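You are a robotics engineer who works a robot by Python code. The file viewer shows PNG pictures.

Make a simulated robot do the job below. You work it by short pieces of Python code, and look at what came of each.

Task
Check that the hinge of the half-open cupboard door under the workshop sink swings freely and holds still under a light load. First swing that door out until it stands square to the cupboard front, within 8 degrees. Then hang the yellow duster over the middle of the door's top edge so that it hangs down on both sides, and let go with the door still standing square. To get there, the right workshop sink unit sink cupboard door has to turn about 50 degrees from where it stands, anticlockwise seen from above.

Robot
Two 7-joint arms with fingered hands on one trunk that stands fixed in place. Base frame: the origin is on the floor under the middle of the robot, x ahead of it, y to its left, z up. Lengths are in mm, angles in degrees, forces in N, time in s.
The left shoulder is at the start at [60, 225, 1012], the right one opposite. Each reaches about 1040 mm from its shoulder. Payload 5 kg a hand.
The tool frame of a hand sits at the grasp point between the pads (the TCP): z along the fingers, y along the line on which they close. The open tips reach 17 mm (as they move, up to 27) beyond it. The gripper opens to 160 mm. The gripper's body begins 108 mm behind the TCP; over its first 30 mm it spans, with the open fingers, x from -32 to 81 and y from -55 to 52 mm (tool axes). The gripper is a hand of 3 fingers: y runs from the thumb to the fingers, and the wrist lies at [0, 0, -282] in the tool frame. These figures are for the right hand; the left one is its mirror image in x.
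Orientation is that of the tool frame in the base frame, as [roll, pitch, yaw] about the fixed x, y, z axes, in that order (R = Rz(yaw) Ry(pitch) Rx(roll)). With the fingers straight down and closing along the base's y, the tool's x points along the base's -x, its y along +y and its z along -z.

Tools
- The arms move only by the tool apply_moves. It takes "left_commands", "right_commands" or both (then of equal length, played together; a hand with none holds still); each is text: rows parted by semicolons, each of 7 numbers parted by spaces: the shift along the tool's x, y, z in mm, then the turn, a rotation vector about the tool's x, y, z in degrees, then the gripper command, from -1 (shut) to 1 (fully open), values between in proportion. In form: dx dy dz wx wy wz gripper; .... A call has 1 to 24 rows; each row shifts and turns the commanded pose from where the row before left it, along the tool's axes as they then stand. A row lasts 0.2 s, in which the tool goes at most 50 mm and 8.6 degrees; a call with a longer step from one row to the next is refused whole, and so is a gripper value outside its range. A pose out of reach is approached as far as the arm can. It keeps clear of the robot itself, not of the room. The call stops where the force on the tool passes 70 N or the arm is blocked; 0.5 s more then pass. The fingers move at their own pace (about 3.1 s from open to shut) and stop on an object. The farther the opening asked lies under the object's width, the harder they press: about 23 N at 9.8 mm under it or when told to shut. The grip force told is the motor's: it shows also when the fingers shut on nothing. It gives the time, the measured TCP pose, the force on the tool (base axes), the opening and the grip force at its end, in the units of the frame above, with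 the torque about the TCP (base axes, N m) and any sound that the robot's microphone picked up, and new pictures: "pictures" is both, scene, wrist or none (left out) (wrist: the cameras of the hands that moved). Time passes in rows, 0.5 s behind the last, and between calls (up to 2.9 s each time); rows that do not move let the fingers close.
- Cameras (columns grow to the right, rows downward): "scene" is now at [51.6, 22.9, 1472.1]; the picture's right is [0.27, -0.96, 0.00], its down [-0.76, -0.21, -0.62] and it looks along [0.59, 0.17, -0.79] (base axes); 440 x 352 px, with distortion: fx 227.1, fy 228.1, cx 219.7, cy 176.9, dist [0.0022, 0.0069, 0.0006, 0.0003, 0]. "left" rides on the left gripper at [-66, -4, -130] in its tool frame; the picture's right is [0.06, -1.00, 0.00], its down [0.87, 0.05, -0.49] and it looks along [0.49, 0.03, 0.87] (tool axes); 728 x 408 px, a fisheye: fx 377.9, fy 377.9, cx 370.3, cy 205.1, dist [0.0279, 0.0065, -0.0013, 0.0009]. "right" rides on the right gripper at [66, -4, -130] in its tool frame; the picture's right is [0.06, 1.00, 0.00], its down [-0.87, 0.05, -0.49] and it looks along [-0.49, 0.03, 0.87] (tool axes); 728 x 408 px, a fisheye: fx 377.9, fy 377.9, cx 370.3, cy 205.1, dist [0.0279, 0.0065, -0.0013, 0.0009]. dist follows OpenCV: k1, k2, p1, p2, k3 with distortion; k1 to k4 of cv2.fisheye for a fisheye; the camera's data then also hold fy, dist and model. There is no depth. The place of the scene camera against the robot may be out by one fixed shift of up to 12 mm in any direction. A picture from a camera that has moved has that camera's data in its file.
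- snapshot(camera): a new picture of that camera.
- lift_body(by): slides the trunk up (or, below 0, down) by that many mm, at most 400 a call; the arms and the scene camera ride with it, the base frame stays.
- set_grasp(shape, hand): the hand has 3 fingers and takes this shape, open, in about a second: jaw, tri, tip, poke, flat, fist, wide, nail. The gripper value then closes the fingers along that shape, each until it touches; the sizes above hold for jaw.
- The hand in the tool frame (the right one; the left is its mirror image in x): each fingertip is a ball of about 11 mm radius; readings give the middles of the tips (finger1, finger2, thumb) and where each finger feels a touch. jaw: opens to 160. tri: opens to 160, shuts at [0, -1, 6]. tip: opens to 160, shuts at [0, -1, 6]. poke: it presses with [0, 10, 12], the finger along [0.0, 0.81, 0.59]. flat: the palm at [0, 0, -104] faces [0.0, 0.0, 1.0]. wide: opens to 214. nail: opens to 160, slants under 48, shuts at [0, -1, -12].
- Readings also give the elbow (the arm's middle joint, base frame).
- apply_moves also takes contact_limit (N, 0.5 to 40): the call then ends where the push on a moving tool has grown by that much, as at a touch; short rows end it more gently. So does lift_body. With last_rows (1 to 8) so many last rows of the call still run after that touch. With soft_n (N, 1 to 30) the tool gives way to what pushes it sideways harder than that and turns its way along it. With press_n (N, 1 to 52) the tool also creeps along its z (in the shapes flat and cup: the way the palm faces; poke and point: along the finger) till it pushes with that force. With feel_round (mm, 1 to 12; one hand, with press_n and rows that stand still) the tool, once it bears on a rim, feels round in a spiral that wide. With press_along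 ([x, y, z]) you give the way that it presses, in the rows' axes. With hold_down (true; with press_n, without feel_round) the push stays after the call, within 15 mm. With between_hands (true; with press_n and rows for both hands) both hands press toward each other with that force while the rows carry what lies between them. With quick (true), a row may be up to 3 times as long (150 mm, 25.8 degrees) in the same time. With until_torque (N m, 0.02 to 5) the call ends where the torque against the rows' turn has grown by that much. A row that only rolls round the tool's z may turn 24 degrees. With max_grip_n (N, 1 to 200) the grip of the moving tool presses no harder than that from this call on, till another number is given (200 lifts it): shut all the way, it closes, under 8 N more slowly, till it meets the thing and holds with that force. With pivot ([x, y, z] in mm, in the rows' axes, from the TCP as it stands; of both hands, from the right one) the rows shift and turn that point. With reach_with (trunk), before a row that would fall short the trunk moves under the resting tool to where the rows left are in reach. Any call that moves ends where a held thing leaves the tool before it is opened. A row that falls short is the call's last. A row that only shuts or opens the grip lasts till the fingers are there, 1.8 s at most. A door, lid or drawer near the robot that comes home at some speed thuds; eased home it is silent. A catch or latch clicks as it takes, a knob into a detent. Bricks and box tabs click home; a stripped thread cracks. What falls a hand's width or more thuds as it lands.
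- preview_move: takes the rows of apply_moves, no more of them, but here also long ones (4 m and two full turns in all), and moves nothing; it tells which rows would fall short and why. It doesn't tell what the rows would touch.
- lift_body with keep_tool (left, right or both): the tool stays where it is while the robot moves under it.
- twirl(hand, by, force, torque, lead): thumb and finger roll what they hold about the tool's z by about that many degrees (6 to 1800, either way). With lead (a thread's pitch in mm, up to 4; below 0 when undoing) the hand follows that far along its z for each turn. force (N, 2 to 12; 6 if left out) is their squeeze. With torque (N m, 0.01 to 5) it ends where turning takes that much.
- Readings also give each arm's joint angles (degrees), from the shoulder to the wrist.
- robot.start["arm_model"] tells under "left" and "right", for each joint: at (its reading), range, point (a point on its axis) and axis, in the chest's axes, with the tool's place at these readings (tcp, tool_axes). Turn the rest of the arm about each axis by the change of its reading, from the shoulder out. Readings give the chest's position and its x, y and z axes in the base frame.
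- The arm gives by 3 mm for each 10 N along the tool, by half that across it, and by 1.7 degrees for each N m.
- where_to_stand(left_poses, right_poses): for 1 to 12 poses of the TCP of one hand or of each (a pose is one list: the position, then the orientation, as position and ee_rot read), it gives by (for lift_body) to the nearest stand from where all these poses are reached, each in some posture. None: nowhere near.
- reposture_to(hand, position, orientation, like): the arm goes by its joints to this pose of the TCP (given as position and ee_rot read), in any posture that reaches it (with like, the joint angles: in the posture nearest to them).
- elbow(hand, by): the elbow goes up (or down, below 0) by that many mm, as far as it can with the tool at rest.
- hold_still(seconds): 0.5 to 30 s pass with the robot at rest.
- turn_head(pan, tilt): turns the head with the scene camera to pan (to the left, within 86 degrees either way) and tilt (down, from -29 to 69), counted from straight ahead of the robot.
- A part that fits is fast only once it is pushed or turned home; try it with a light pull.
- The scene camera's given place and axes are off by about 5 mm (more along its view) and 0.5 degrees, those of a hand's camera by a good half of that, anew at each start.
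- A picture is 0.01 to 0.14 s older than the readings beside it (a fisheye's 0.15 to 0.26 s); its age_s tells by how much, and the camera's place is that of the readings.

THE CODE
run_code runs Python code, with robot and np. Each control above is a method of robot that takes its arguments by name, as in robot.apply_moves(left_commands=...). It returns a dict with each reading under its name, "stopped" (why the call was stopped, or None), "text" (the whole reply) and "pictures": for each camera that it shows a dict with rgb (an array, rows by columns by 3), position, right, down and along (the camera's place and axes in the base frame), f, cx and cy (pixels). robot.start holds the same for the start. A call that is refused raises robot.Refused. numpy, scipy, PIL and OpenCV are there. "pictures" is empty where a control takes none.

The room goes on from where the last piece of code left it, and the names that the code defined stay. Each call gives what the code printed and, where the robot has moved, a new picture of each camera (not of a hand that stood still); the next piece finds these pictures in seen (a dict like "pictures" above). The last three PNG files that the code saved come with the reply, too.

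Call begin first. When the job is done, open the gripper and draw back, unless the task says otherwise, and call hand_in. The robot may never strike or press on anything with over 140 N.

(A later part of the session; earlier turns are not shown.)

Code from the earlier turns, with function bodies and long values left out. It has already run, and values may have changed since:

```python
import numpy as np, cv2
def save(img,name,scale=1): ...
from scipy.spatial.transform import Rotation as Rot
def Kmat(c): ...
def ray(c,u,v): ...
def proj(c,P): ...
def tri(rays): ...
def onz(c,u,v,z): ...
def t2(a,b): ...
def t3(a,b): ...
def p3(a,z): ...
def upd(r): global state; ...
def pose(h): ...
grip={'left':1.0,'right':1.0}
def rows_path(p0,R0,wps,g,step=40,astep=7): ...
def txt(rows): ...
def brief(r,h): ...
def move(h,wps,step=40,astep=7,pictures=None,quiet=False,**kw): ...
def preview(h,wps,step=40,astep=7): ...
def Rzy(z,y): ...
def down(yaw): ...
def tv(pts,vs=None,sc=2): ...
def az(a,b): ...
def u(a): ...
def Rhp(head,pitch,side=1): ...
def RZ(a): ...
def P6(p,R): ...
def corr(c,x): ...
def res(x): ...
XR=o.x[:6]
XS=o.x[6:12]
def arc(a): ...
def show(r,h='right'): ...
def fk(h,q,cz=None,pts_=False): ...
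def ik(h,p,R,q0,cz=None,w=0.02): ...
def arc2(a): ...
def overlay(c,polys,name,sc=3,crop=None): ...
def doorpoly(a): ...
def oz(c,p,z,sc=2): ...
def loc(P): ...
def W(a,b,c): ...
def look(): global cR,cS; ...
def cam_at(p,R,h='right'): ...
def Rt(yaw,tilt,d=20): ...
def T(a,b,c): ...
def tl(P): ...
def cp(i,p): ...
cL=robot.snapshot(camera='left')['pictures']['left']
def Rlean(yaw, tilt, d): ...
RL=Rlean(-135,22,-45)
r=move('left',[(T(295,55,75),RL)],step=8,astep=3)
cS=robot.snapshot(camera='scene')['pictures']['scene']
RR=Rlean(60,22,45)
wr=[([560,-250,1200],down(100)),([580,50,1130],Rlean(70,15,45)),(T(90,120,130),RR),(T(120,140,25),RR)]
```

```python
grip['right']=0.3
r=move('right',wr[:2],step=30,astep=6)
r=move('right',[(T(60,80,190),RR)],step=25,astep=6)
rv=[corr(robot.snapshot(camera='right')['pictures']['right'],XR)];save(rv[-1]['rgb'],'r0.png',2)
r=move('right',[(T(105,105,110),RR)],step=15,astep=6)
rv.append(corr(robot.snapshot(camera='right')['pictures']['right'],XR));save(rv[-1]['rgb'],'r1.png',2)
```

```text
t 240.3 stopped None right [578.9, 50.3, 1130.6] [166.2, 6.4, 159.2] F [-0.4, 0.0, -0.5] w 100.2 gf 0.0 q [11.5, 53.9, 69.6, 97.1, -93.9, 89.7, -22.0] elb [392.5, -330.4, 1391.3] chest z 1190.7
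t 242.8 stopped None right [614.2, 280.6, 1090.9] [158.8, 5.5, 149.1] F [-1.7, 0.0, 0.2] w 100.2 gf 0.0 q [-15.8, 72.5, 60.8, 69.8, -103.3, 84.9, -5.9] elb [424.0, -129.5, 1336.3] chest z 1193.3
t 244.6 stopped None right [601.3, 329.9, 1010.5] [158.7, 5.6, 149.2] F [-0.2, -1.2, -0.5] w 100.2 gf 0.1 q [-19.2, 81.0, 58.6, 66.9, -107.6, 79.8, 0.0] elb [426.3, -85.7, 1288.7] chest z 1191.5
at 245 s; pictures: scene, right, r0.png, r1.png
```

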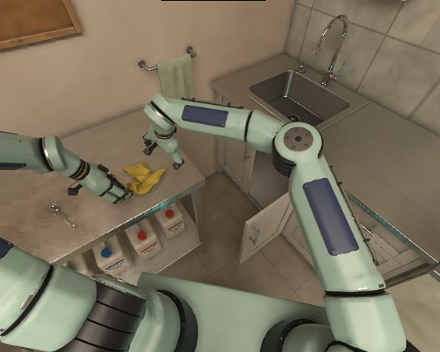

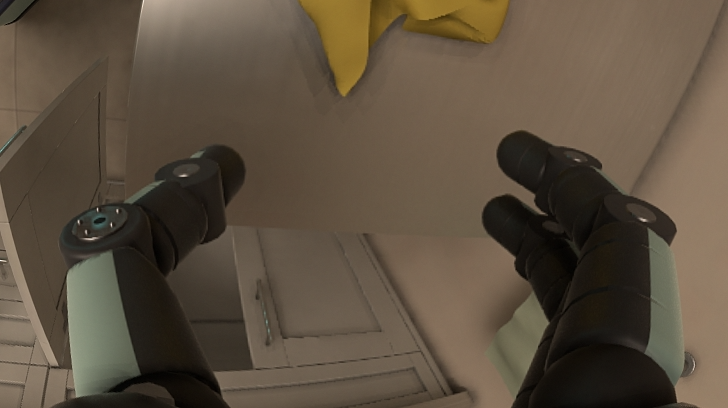

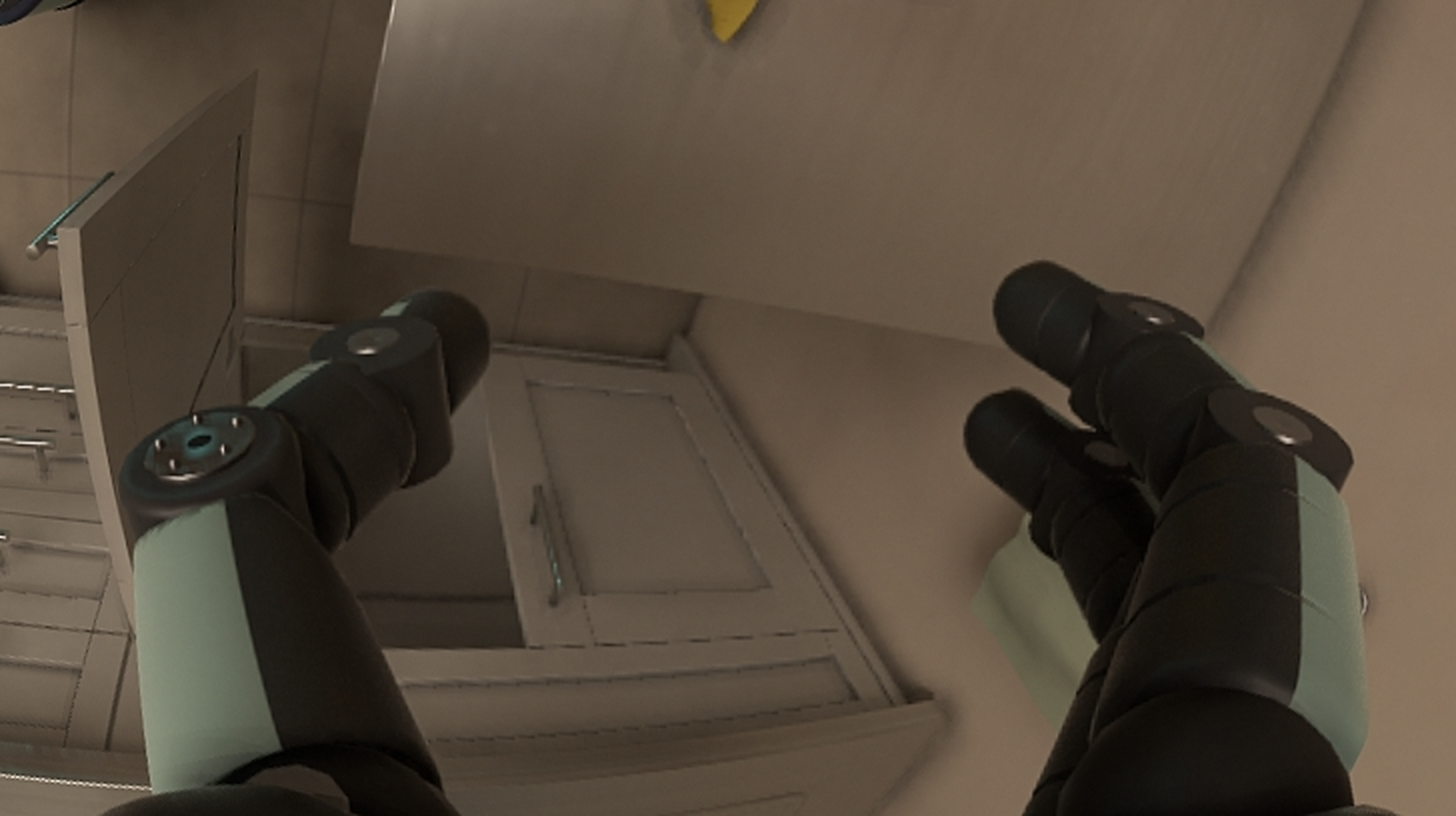

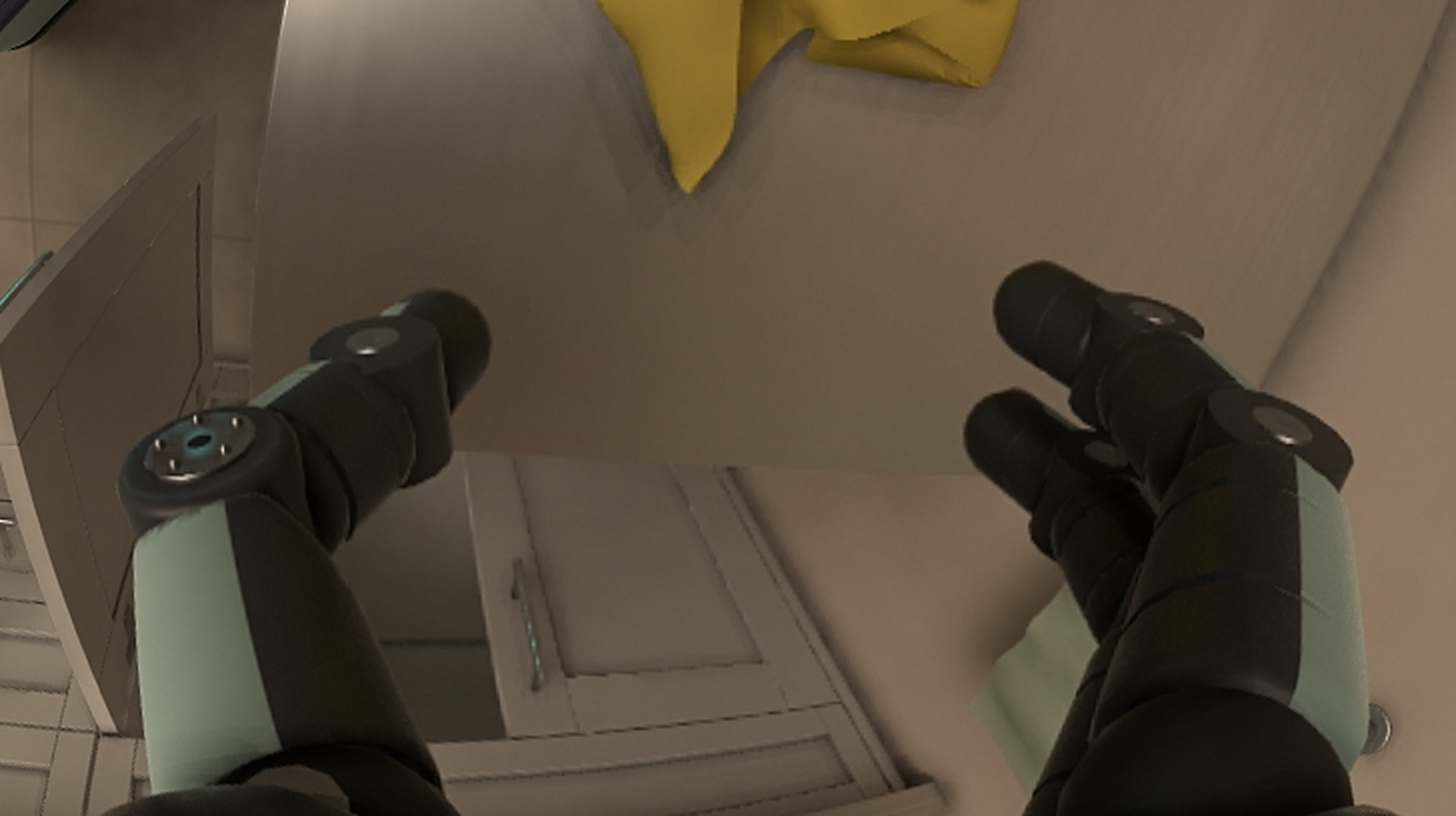

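```python
r=move('right',[(T(165,115,105),Rlean(55,15,45))],step=15,astep=6)
rv.append(corr(robot.snapshot(camera='right')['pictures']['right'],XR));save(rv[-1]['rgb'],'r2.png',2)
P,e=tv([(726,42),(689,193)],rv);print(tl(P),e)
cS_=corr(cS,XS)
P,e=tri([ray(rv[0],363,21),ray(rv[1],344.3,96.3),ray(cS_,90+528/7-.4,110+412/7-.4)]);print(tl(P),e,proj(rv[2],P)*2)
```

```text
t 246.0 stopped None right [566.6, 378.1, 1007.0] [165.2, 2.4, 144.5] F [1.2, 0.3, 0.4] w 100.2 gf 0.1 q [-31.4, 85.8, 56.0, 48.8, -102.2, 88.7, -5.0] elb [389.0, -3.4, 1280.5] chest z 1191.4
[111.4 126.8   7.4] [0.9, 0.9]
[112.4 125.9  10.7] [1.2, 1.3, 1.2] [[665.1 373. ]]
at 246 s; pictures: scene, right, r2.png
```

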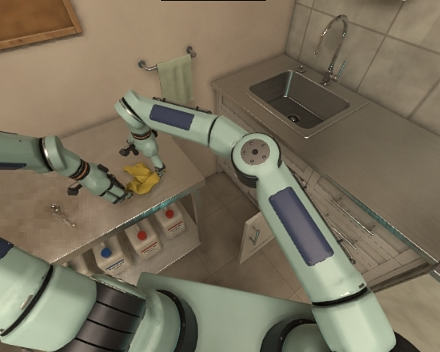

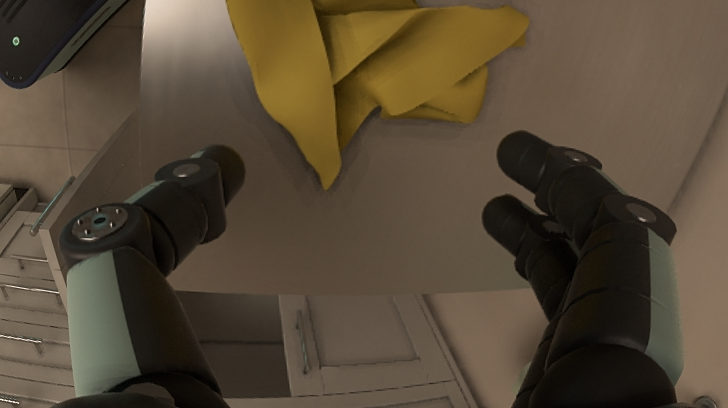

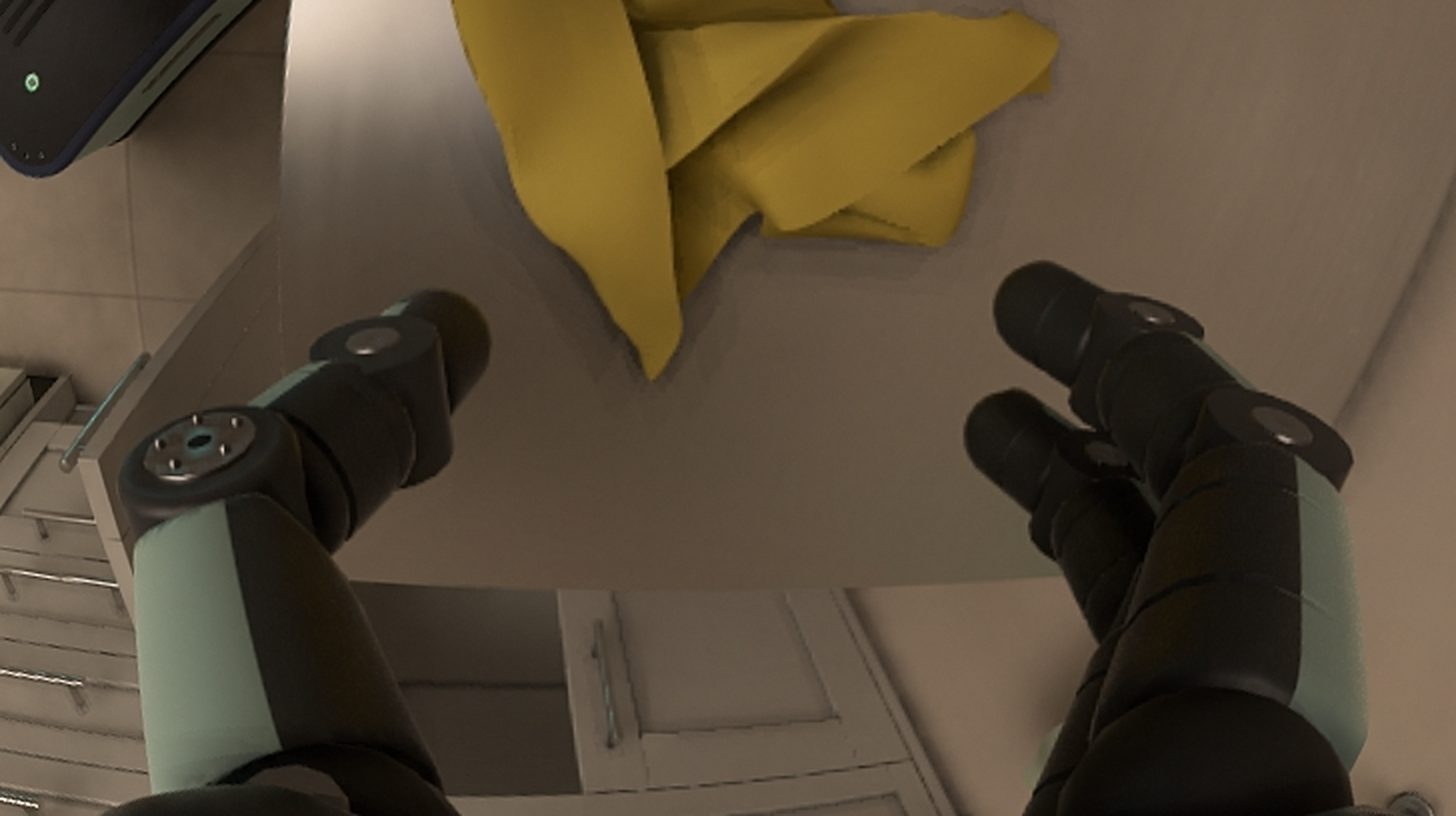

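```python
P,e=tri([ray(rv[0],363,21),ray(rv[1],344.3,96.3),ray(rv[2],326.3,190)]);print(tl(P),e)
for p in [(653,380),(620,325),(682,325),(585,272),(678,270),(520,205),(668,190),(720,250)]:
    print(p,tl(oz(rv[2],p,901+6)),tl(oz(rv[2],p,901+18)))
for t in (4,6,8,10):
    print(t);preview('right',[(T(140,116,70),Rlean(55,t,48)),(T(140,116,18),Rlean(55,t,48))])
```

```text
[112.8 122.1  17.4] [2.2, 1.2, 1.7]
(653, 380) [106.9 123.3   6. ] [113.5 120.1  18. ]
(620, 325) [126.4 108.4   6. ] [131.9 106.   18. ]
(682, 325) [128.7 129.    6. ] [134.1 125.6  18. ]
(585, 272) [143.4  94.1   6. ] [148.   92.5  18. ]
(678, 270) [147.9 123.6   6. ] [152.2 120.4  18. ]
(520, 205) [162.6  71.1   6. ] [166.2  70.8  18. ]
(668, 190) [173.5 114.9   6. ] [176.5 112.2  18. ]
(720, 250) [156.6 135.8   6. ] [160.5 131.9  18. ]
4
right hand would fall short: row 1, 2 (row 1: the arm is stretched; short by 8.0 mm and 2.0 degrees; no clear posture reaches the last pose from here; it does with the tool turned by [12.0, -9.0, 0.0] degrees about the base axes; with reach_with the robot looks for a place from which the rows are in reach)
right fingertips at the last pose, as now bent (base frame): [[607.0, 422.0, 918.0], [632.0, 405.0, 918.0], [547.0, 311.0, 910.0]]
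6
every row is in reach
right fingertips at the last pose, as now bent (base frame): [[607.0, 422.0, 920.0], [632.0, 405.0, 920.0], [547.0, 311.0, 908.0]]
8
every row is in reach
right fingertips at the last pose, as now bent (base frame): [[607.0, 422.0, 922.0], [632.0, 405.0, 922.0], [548.0, 311.0, 906.0]]
10
every row is in reach
right fingertips at the last pose, as now bent (base frame): [[607.0, 422.0, 924.0], [632.0, 405.0, 925.0], [548.0, 312.0, 903.0]]
at 246 s; pictures: scene
```

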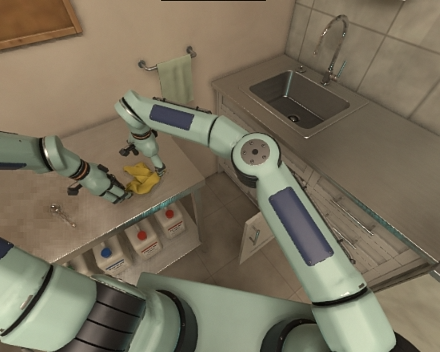

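```python
RR=Rlean(58,7,48)
grip['right']=-0.35
r=upd(robot.apply_moves(right_commands='0 0 0 0 0 0 -0.35; 0 0 0 0 0 0 -0.35'))
r=move('right',[(T(137,114,80),RR),(T(137,114,45),RR)],step=10,astep=3)
r=move('right',[(T(137,114,16),RR)],step=2,contact_limit=2.5)
print(tl(pose('right')[0]),r['right_fingertips'])
c=robot.snapshot(camera='right')['pictures']['right'];save(c['rgb'],'r.png',2)
```

```text
t 249.8 stopped None right [584.6, 358.0, 945.9] [173.1, 1.4, 148.0] F [0.1, -0.4, -0.5] w 51.4 gf 0.0 q [-36.0, 93.9, 51.7, 29.3, -97.6, 95.3, -24.2] elb [363.5, 36.0, 1231.6] chest z 1191.4
t 253.2 stopped stopped in row 15 (right hand): the force on the tool changed by as much as was asked; the commanded pose now lies on the row's line, as far along as the tool got right [583.8, 360.1, 924.6] [173.1, 1.4, 148.0] F [0.6, -0.1, 2.4] w 51.1 gf 0.0 q [-35.3, 95.2, 51.2, 30.3, -97.1, 92.9, -22.5] elb [365.9, 32.1, 1222.9] chest z 1191.4
[138.7 114.5  23.6] [[15.2, 37.2, 6.1], [-15.0, 36.0, 6.7], [-0.3, -37.4, 4.2]]
at 253 s; pictures: scene, right, r.png
```

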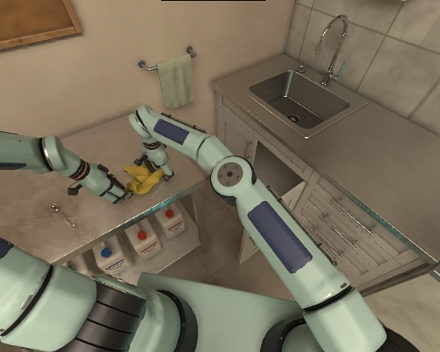

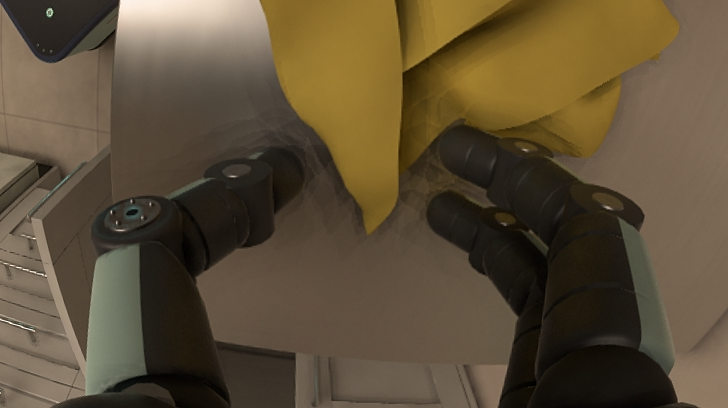

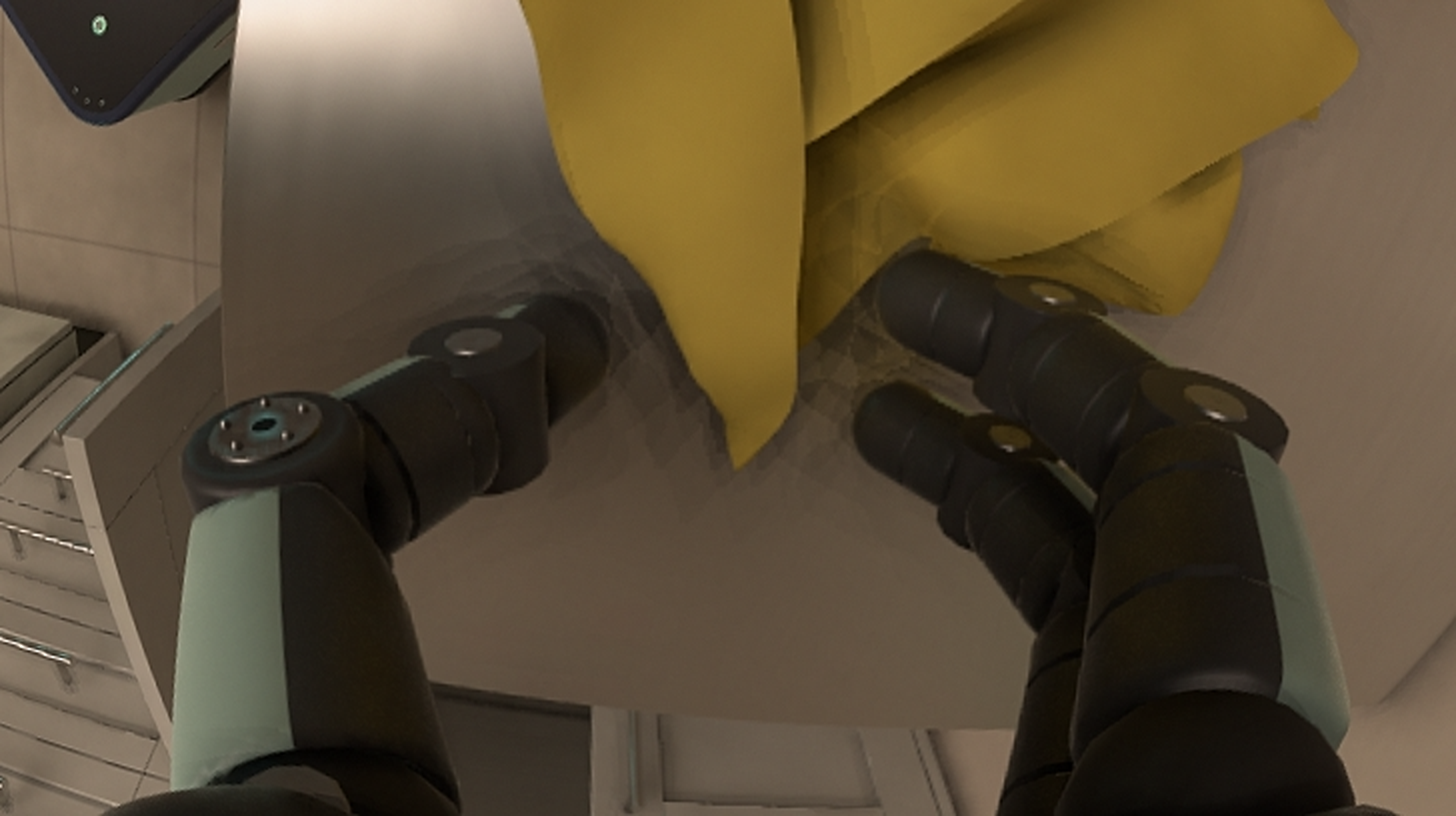

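```python
r=move('right',[(T(142,113,24),RR)],step=3)
r=upd(robot.apply_moves(right_commands='0 0 0 0 0 0 -0.72; 0 0 0 0 0 0 -0.72',max_grip_n=25)); grip['right']=-0.72
r=move('right',[(T(142,113,20),RR)],step=1,contact_limit=2.5)
c=robot.snapshot(camera='right')['pictures']['right'];save(c['rgb'][40:300,200:560],'r0.png',3)
r=upd(robot.apply_moves(right_commands='; '.join(['0 0 0 0 0 0 -1']*8))); grip['right']=-1
brief(r,'right');print(tl(pose('right')[0]),r['right_fingertips'])
c=robot.snapshot(camera='right')['pictures']['right'];save(c['rgb'][40:300,200:560],'r.png',3)
```

```text
t 254.1 stopped None right [579.9, 360.4, 924.1] [173.1, 0.6, 148.0] F [1.1, -1.4, 0.2] w 52.4 gf 0.1 q [-35.3, 95.3, 51.4, 30.2, -96.6, 93.0, -22.6] elb [365.9, 32.1, 1222.9] chest z 1191.4
t 257.4 stopped stopped in row 4 (right hand): the force on the tool changed by as much as was asked; the commanded pose now lies on the row's line, as far along as the tool got right [580.0, 362.3, 921.6] [173.2, 1.0, 147.9] F [-0.7, -0.1, 0.9] w 18.8 gf 0.4 q [-35.6, 95.5, 51.2, 29.8, -96.6, 92.9, -22.6] elb [364.8, 36.2, 1218.3] chest z 1191.4
t 259.6 stopped None right [580.1, 362.4, 921.5] [173.0, 1.0, 148.0] F [-0.9, -0.1, -0.4] w 4.8 gf 23.1 q [-35.5, 95.5, 51.2, 29.9, -96.7, 92.8, -22.5] elb [364.8, 36.2, 1218.3] chest z 1191.4
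[142.9 113.5  20.5] [[15.5, 9.7, 4.6], [-15.3, 7.7, 4.9], [0.7, -6.8, 1.2]]
at 260 s; pictures: scene, right, r0.png, r.png
```

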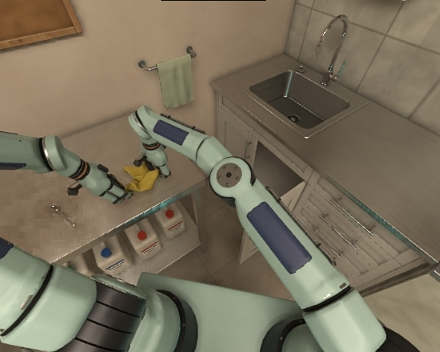

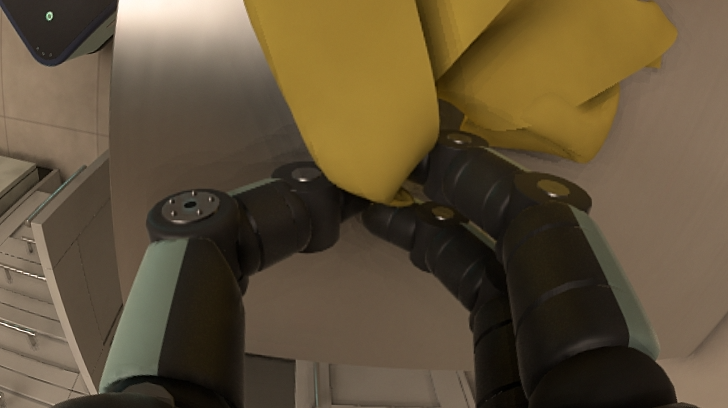

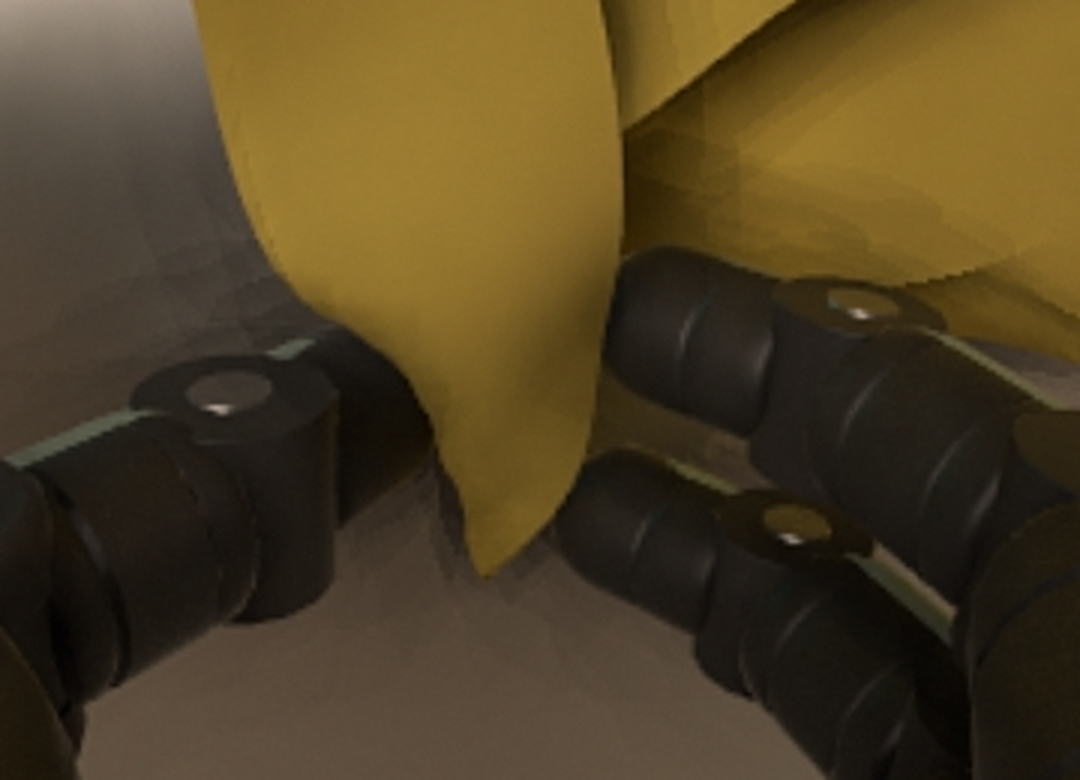

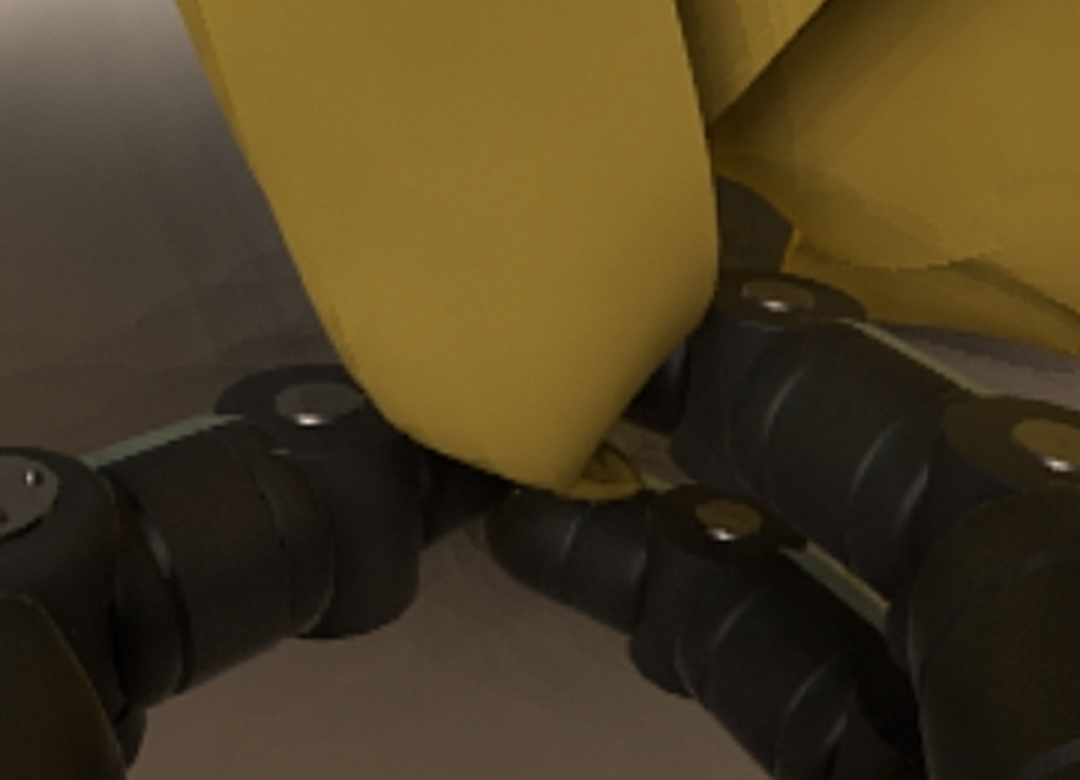

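```python
def rows2(wl,wr,step=12,astep=4):
    out={}
    cur={h:pose(h) for h in('left','right')};rows={'left':[],'right':[]}
    for a,b in zip(wl,wr):
        n_=1
        for h,w in (('left',a),('right',b)):
            p,R=cur[h];n_=max(n_,int(np.ceil(max(np.linalg.norm(np.array(w[0])-p)/step,np.degrees((R.inv()*w[1]).magnitude())/astep))))
        for h,w in (('left',a),('right',b)):
            p,R=cur[h];p1=np.array(w[0],float);rv_=(R.inv()*w[1]).as_rotvec();Rk=R
            for i in range(n_):
                rows[h].append(list(Rk.inv().apply((p1-p)/n_))+list(np.degrees(rv_/n_))+[grip[h]]);Rk=Rk*Rot.from_rotvec(rv_/n_)
            cur[h]=(p1,w[1])
    return rows
def preview2(wl,wr):
    rows=rows2(wl,wr,1e9,1e9)
    r=robot.preview_move(left_commands=txt(rows['left']),right_commands=txt(rows['right']));print(r['text']);return r
def move2(wl,wr,step=12,astep=4,**kw):
    rows=rows2(wl,wr,step,astep)
    for i in range(0,len(rows['left']),24):
        r=upd(robot.apply_moves(left_commands=txt(rows['left'][i:i+24]),right_commands=txt(rows['right'][i:i+24]),**kw))
        bad=[l for l in r['text'].split('\n') if 'out of reach' in l or 'short' in l]
        if r['stopped'] or bad: print('!!',bad);break
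    brief(r,'left');brief(r,'right');print('sep',np.linalg.norm(pose('left')[0]-pose('right')[0]).round(1),r['left_fingertips'],r['right_fingertips'])
    return r
RL2=Rlean(-120,12,-45);RR2=Rlean(50,8,45)
wl=[(T(300,55,110),Rlean(-128,18,-45)),(T(290,55,300),RL2)]
wr=[(T(120,80,110),RR2),(T(95,55,300),RR2)]
preview2(wl,wr)
r=move2(wl[:1],wr[:1],step=8)
cS=robot.snapshot(camera='scene')['pictures']['scene'];save(cS['rgb'][100:230,80:210],'s.png',7)
```

```text
every row is in reach
left fingertips at the last pose, as now bent (base frame): [[423.0, 433.0, 1195.0], [443.0, 409.0, 1198.0], [439.0, 431.0, 1197.0]]
right fingertips at the last pose, as now bent (base frame): [[567.0, 304.0, 1198.0], [589.0, 284.0, 1198.0], [568.0, 282.0, 1199.0]]
t 265.7 stopped None left [428.2, 433.7, 1011.6] [177.7, -18.0, -37.9] F [0.0, 0.2, -0.9] w 0.0 gf 22.8 q [83.8, 13.2, 53.2, 125.3, -27.3, 38.6, -159.6] elb [99.3, 461.3, 1513.2] chest z 1191.5
t 265.7 stopped None right [572.9, 322.5, 1010.9] [171.9, 1.0, 139.8] F [0.7, 0.2, -0.1] w 4.2 gf 22.8 q [-29.0, 81.7, 50.5, 50.5, -95.3, 94.1, -6.3] elb [397.1, -28.1, 1298.6] chest z 1191.5
sep 182.5 [[-14.9, -0.7, 3.7], [15.2, 9.7, 7.6], [0.1, -6.8, 4.7]] [[15.7, 7.8, 4.2], [-15.1, 7.7, 3.9], [0.7, -6.8, 1.2]]
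at 266 s; pictures: scene, right, left, s.png
```

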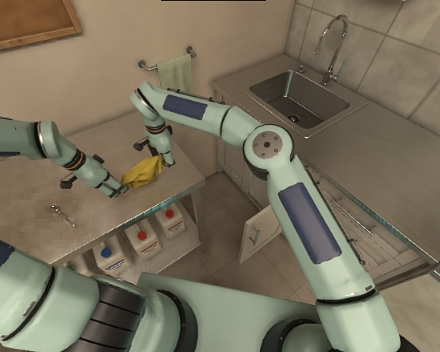

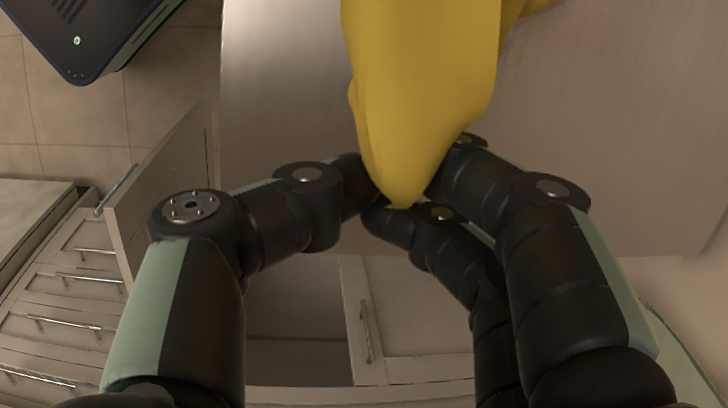

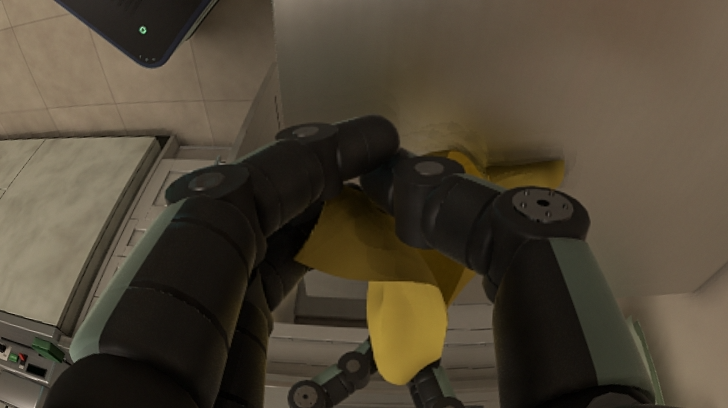

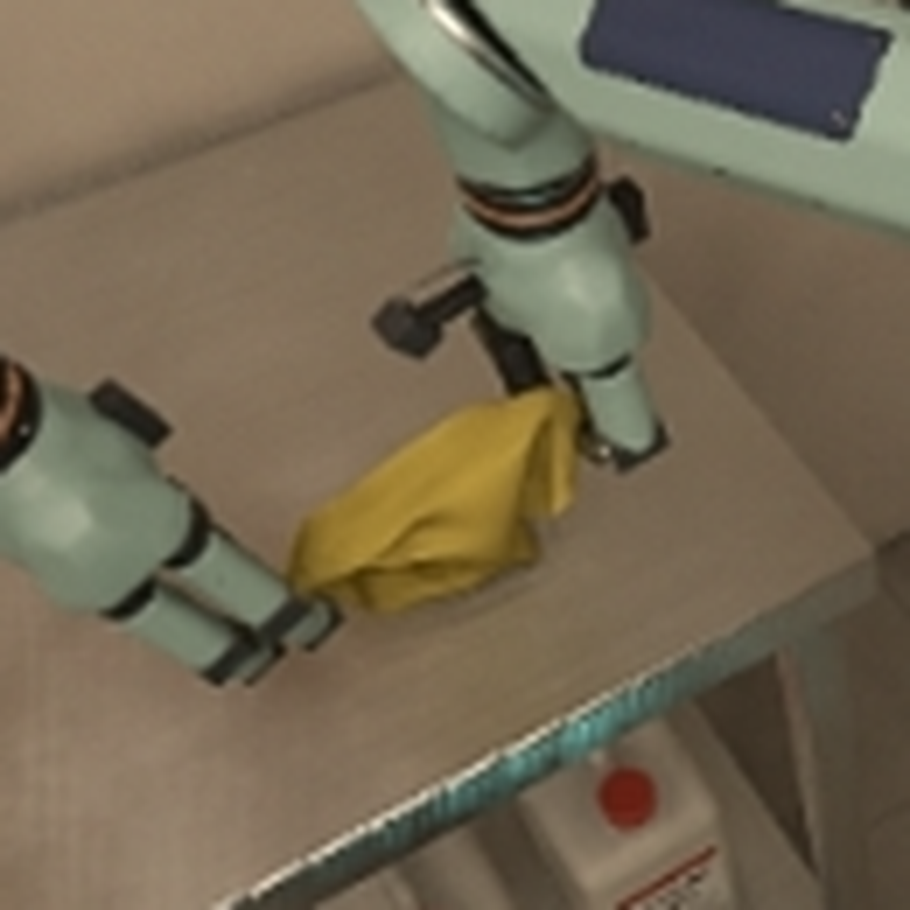

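```python
r=move2(wl[1:],wr[1:],step=10)
r=upd(robot.hold_still(seconds=1))
cS=robot.snapshot(camera='scene')['pictures']['scene'];save(cS['rgb'][60:230,40:210],'s.png',6)
```

```text
t 270.2 stopped None left [435.5, 424.8, 1200.9] [177.1, -11.5, -29.8] F [1.4, -0.3, 0.0] w 0.0 gf 22.9 q [85.9, -9.9, 57.1, 109.7, -18.1, 73.7, -171.2] elb [91.5, 314.1, 1581.3] chest z 1191.5
t 270.2 stopped None right [573.6, 287.9, 1201.0] [172.4, 0.8, 139.8] F [-0.7, 0.9, 0.1] w 4.2 gf 22.7 q [-37.5, 70.7, 46.0, 33.5, -94.1, 117.0, -29.1] elb [352.9, -16.4, 1384.5] chest z 1191.5
sep 194.5 [[-14.9, -0.7, 3.7], [15.2, 9.7, 7.6], [0.1, -6.8, 4.7]] [[15.7, 7.8, 4.2], [-15.1, 7.7, 3.9], [0.7, -6.8, 1.2]]
at 271 s; pictures: scene, right, left, s.png
```

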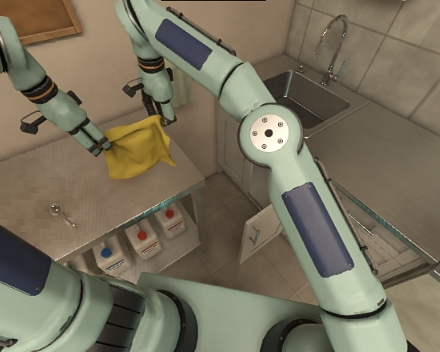

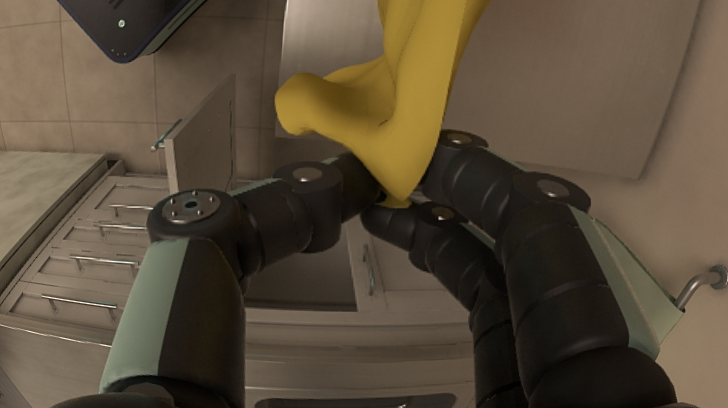

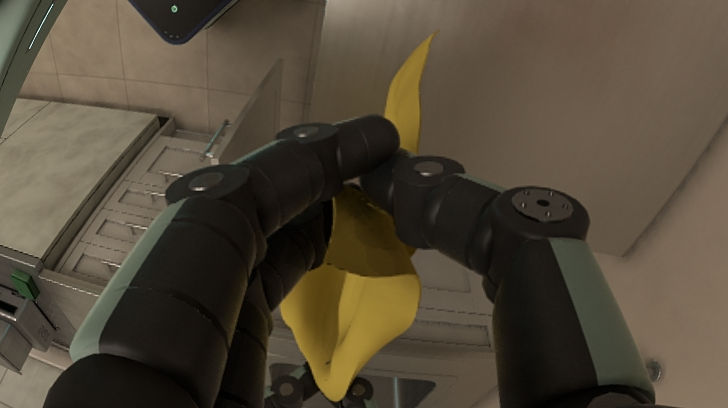

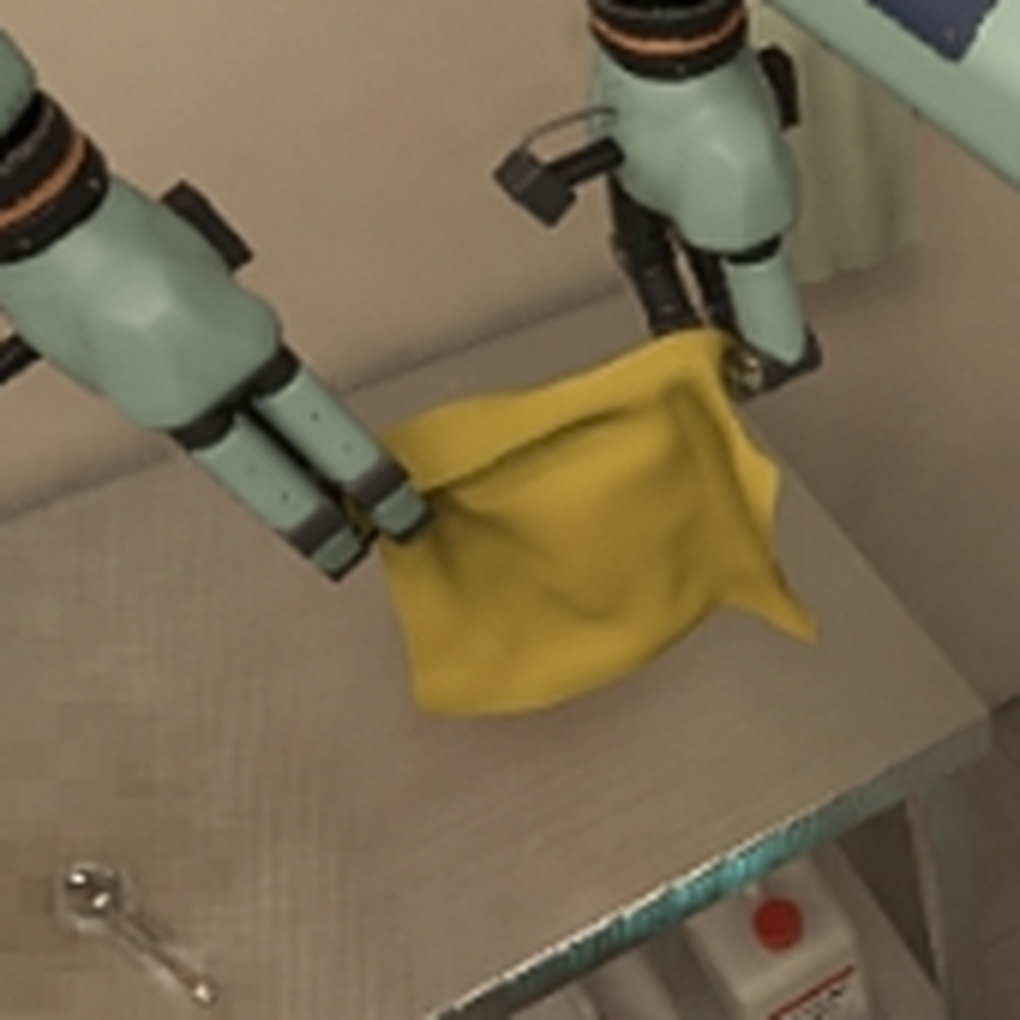

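```python
RL3=Rlean(-118,14,-45)
r=move2([(T(285,45,298),RL3)],[(T(78,45,298),RR2)],step=4)
r=upd(robot.hold_still(seconds=1))
cS=robot.snapshot(camera='scene')['pictures']['scene'];save(cS['rgb'][60:230,40:210],'s.png',6)
cL=robot.snapshot(camera='left')['pictures']['left'];cR=robot.snapshot(camera='right')['pictures']['right']
print(r['left_mean force'],r['right_mean force'])
RLd=Rlean(-134.5,22,-44.5);RRd=Rlean(45.5,15,-44.5)
wl=[(W(400,180,465),Rlean(-120,18,-45)),(W(115,95,310),RLd),(W(115,95,120),RLd),(W(115,0,100),RLd),(W(115,-75,15),RLd),(W(115,-150,100),RLd)]
wr=[(W(192,180,465),Rlean(48,5,0)),(W(-93,95,310),RRd),(W(-93,95,120),RRd),(W(-93,0,100),RRd),(W(-93,-95,15),RRd),(W(-93,-170,100),RRd)]
preview2(wl,wr)
```

```text
t 275.7 stopped None left [431.0, 414.6, 1200.7] [175.9, -13.2, -27.2] F [1.1, -2.5, 0.2] w 0.0 gf 22.9 q [80.6, -10.7, 51.4, 111.7, -15.3, 72.3, -169.9] elb [81.3, 307.8, 1586.1] chest z 1191.4
t 275.7 stopped None right [575.3, 269.0, 1200.2] [172.0, 0.5, 140.3] F [-1.8, 2.2, -0.3] w 4.3 gf 22.9 q [-32.9, 67.6, 48.1, 42.1, -92.5, 113.4, -25.0] elb [364.0, -51.0, 1392.0] chest z 1191.4
sep 205.0 [[-14.9, -0.7, 3.7], [15.2, 9.7, 7.6], [0.1, -6.8, 4.7]] [[15.7, 7.8, 4.2], [-15.1, 7.7, 3.9], [0.7, -6.8, 1.2]]
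[1.74, -1.94, 0.22] [-1.76, 1.63, -0.43]
every row is in reach
left fingertips at the last pose, as now bent (base frame): [[457.0, -174.0, 820.0], [469.0, -203.0, 827.0], [471.0, -180.0, 824.0]]
right fingertips at the last pose, as now bent (base frame): [[594.0, -329.0, 820.0], [614.0, -350.0, 827.0], [593.0, -349.0, 826.0]]
at 277 s; pictures: scene, right, left, s.png
```

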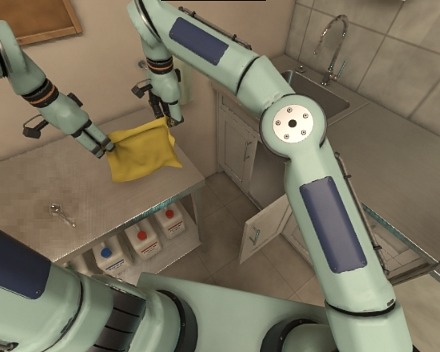

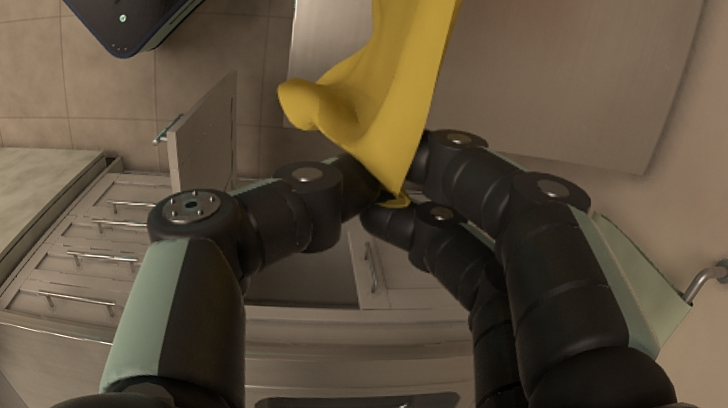

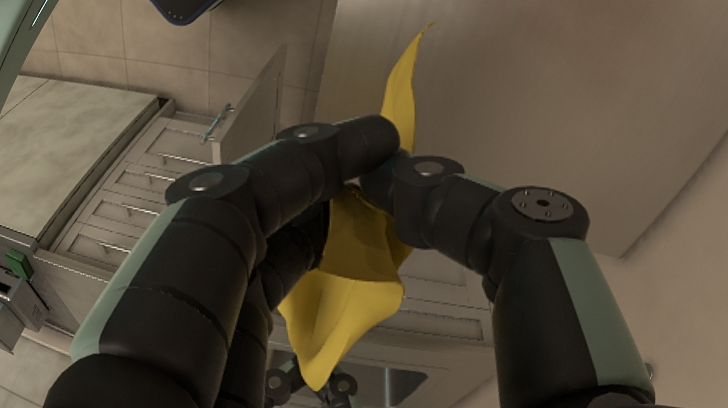

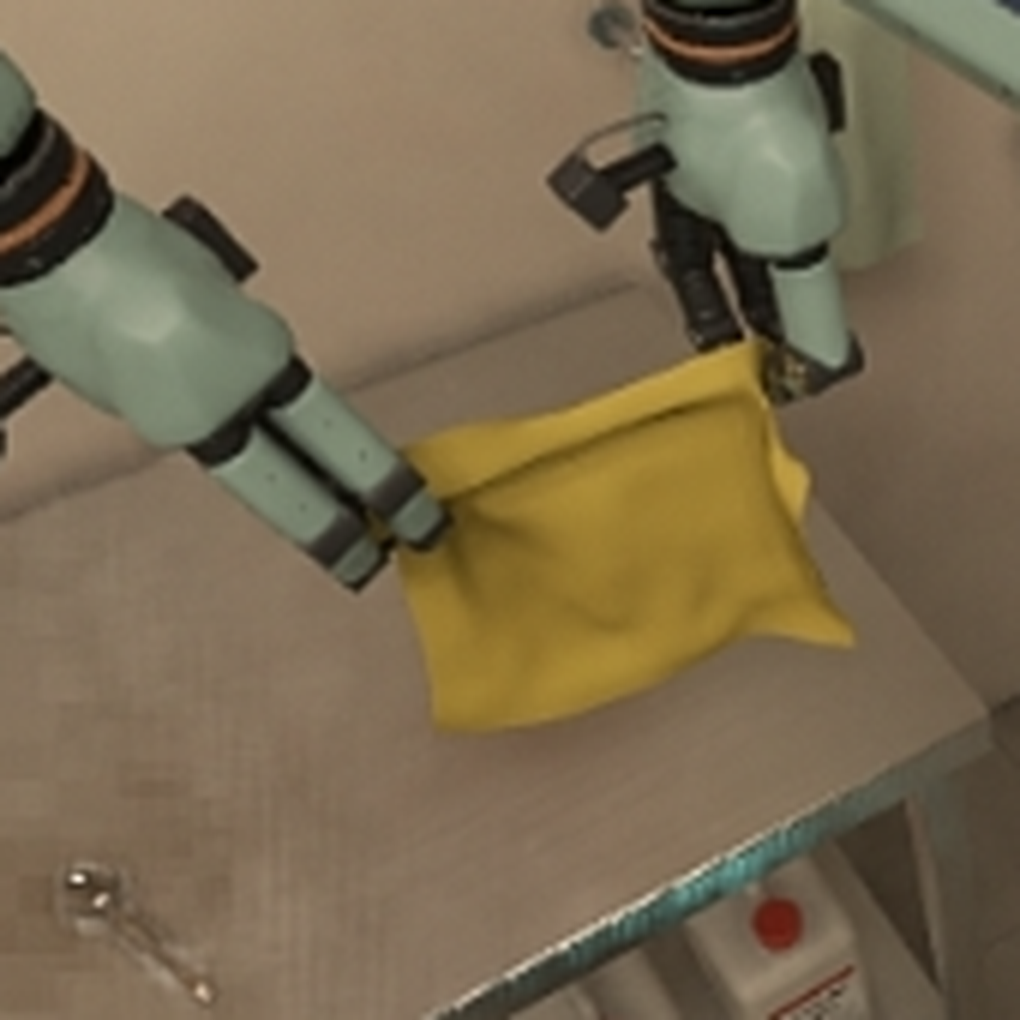

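```python
cS_=corr(cS,XS);cR_=corr(cR,XR)
pl,pr=pose('left')[0],pose('right')[0]
def sp(p): return ray(cS_,40+p[0]/6-.42,60+p[1]/6-.42)
P,e=tri([sp((438,727)),ray(cL,436,22)]);print('BL',tl(P),e,'left tcp',tl(pl))
for q in [(296,128),(285,118),(312,130)]:
    P,e=tri([sp((853,645)),ray(cR_,*q)]);print('BR',tl(P),e,'right tcp',tl(pr))
save(cR['rgb'][0:240,230:500],'r.png',4)
r=move2([(T(280,45,298),RL3)],[(T(84,45,298),RR2)],step=4)
```

```text
BL [311.3  79.6 126.1] [1.8, 1.8] left tcp [284.8  44.1 299.7]
BR [ 61.5  10.5 120.7] [22.2, 22.2] right tcp [ 78.7  44.4 299. ]
BR [ 67.9   1.7 128.8] [18.3, 18.3] right tcp [ 78.7  44.4 299. ]
BR [ 55.9  24.3 104.1] [22.8, 22.8] right tcp [ 78.7  44.4 299. ]
t 277.9 stopped None left [435.7, 412.4, 1198.1] [175.7, -13.3, -27.4] F [0.3, -0.4, -0.2] w 0.0 gf 23.3 q [80.5, -9.8, 52.3, 111.5, -15.9, 72.0, -168.9] elb [83.4, 314.1, 1579.1] chest z 1191.4
t 277.9 stopped None right [573.0, 272.3, 1198.9] [172.1, 0.5, 139.9] F [0.0, 1.0, -0.1] w 4.2 gf 22.9 q [-33.4, 67.9, 47.9, 41.8, -92.5, 113.4, -24.3] elb [363.1, -47.0, 1393.8] chest z 1191.4
sep 196.2 [[-14.6, -0.8, 3.9], [15.2, 9.7, 7.6], [0.1, -6.8, 4.7]] [[15.7, 7.8, 4.2], [-15.1, 7.7, 3.9], [0.7, -6.8, 1.2]]
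at 278 s; pictures: scene, right, left, r.png
```

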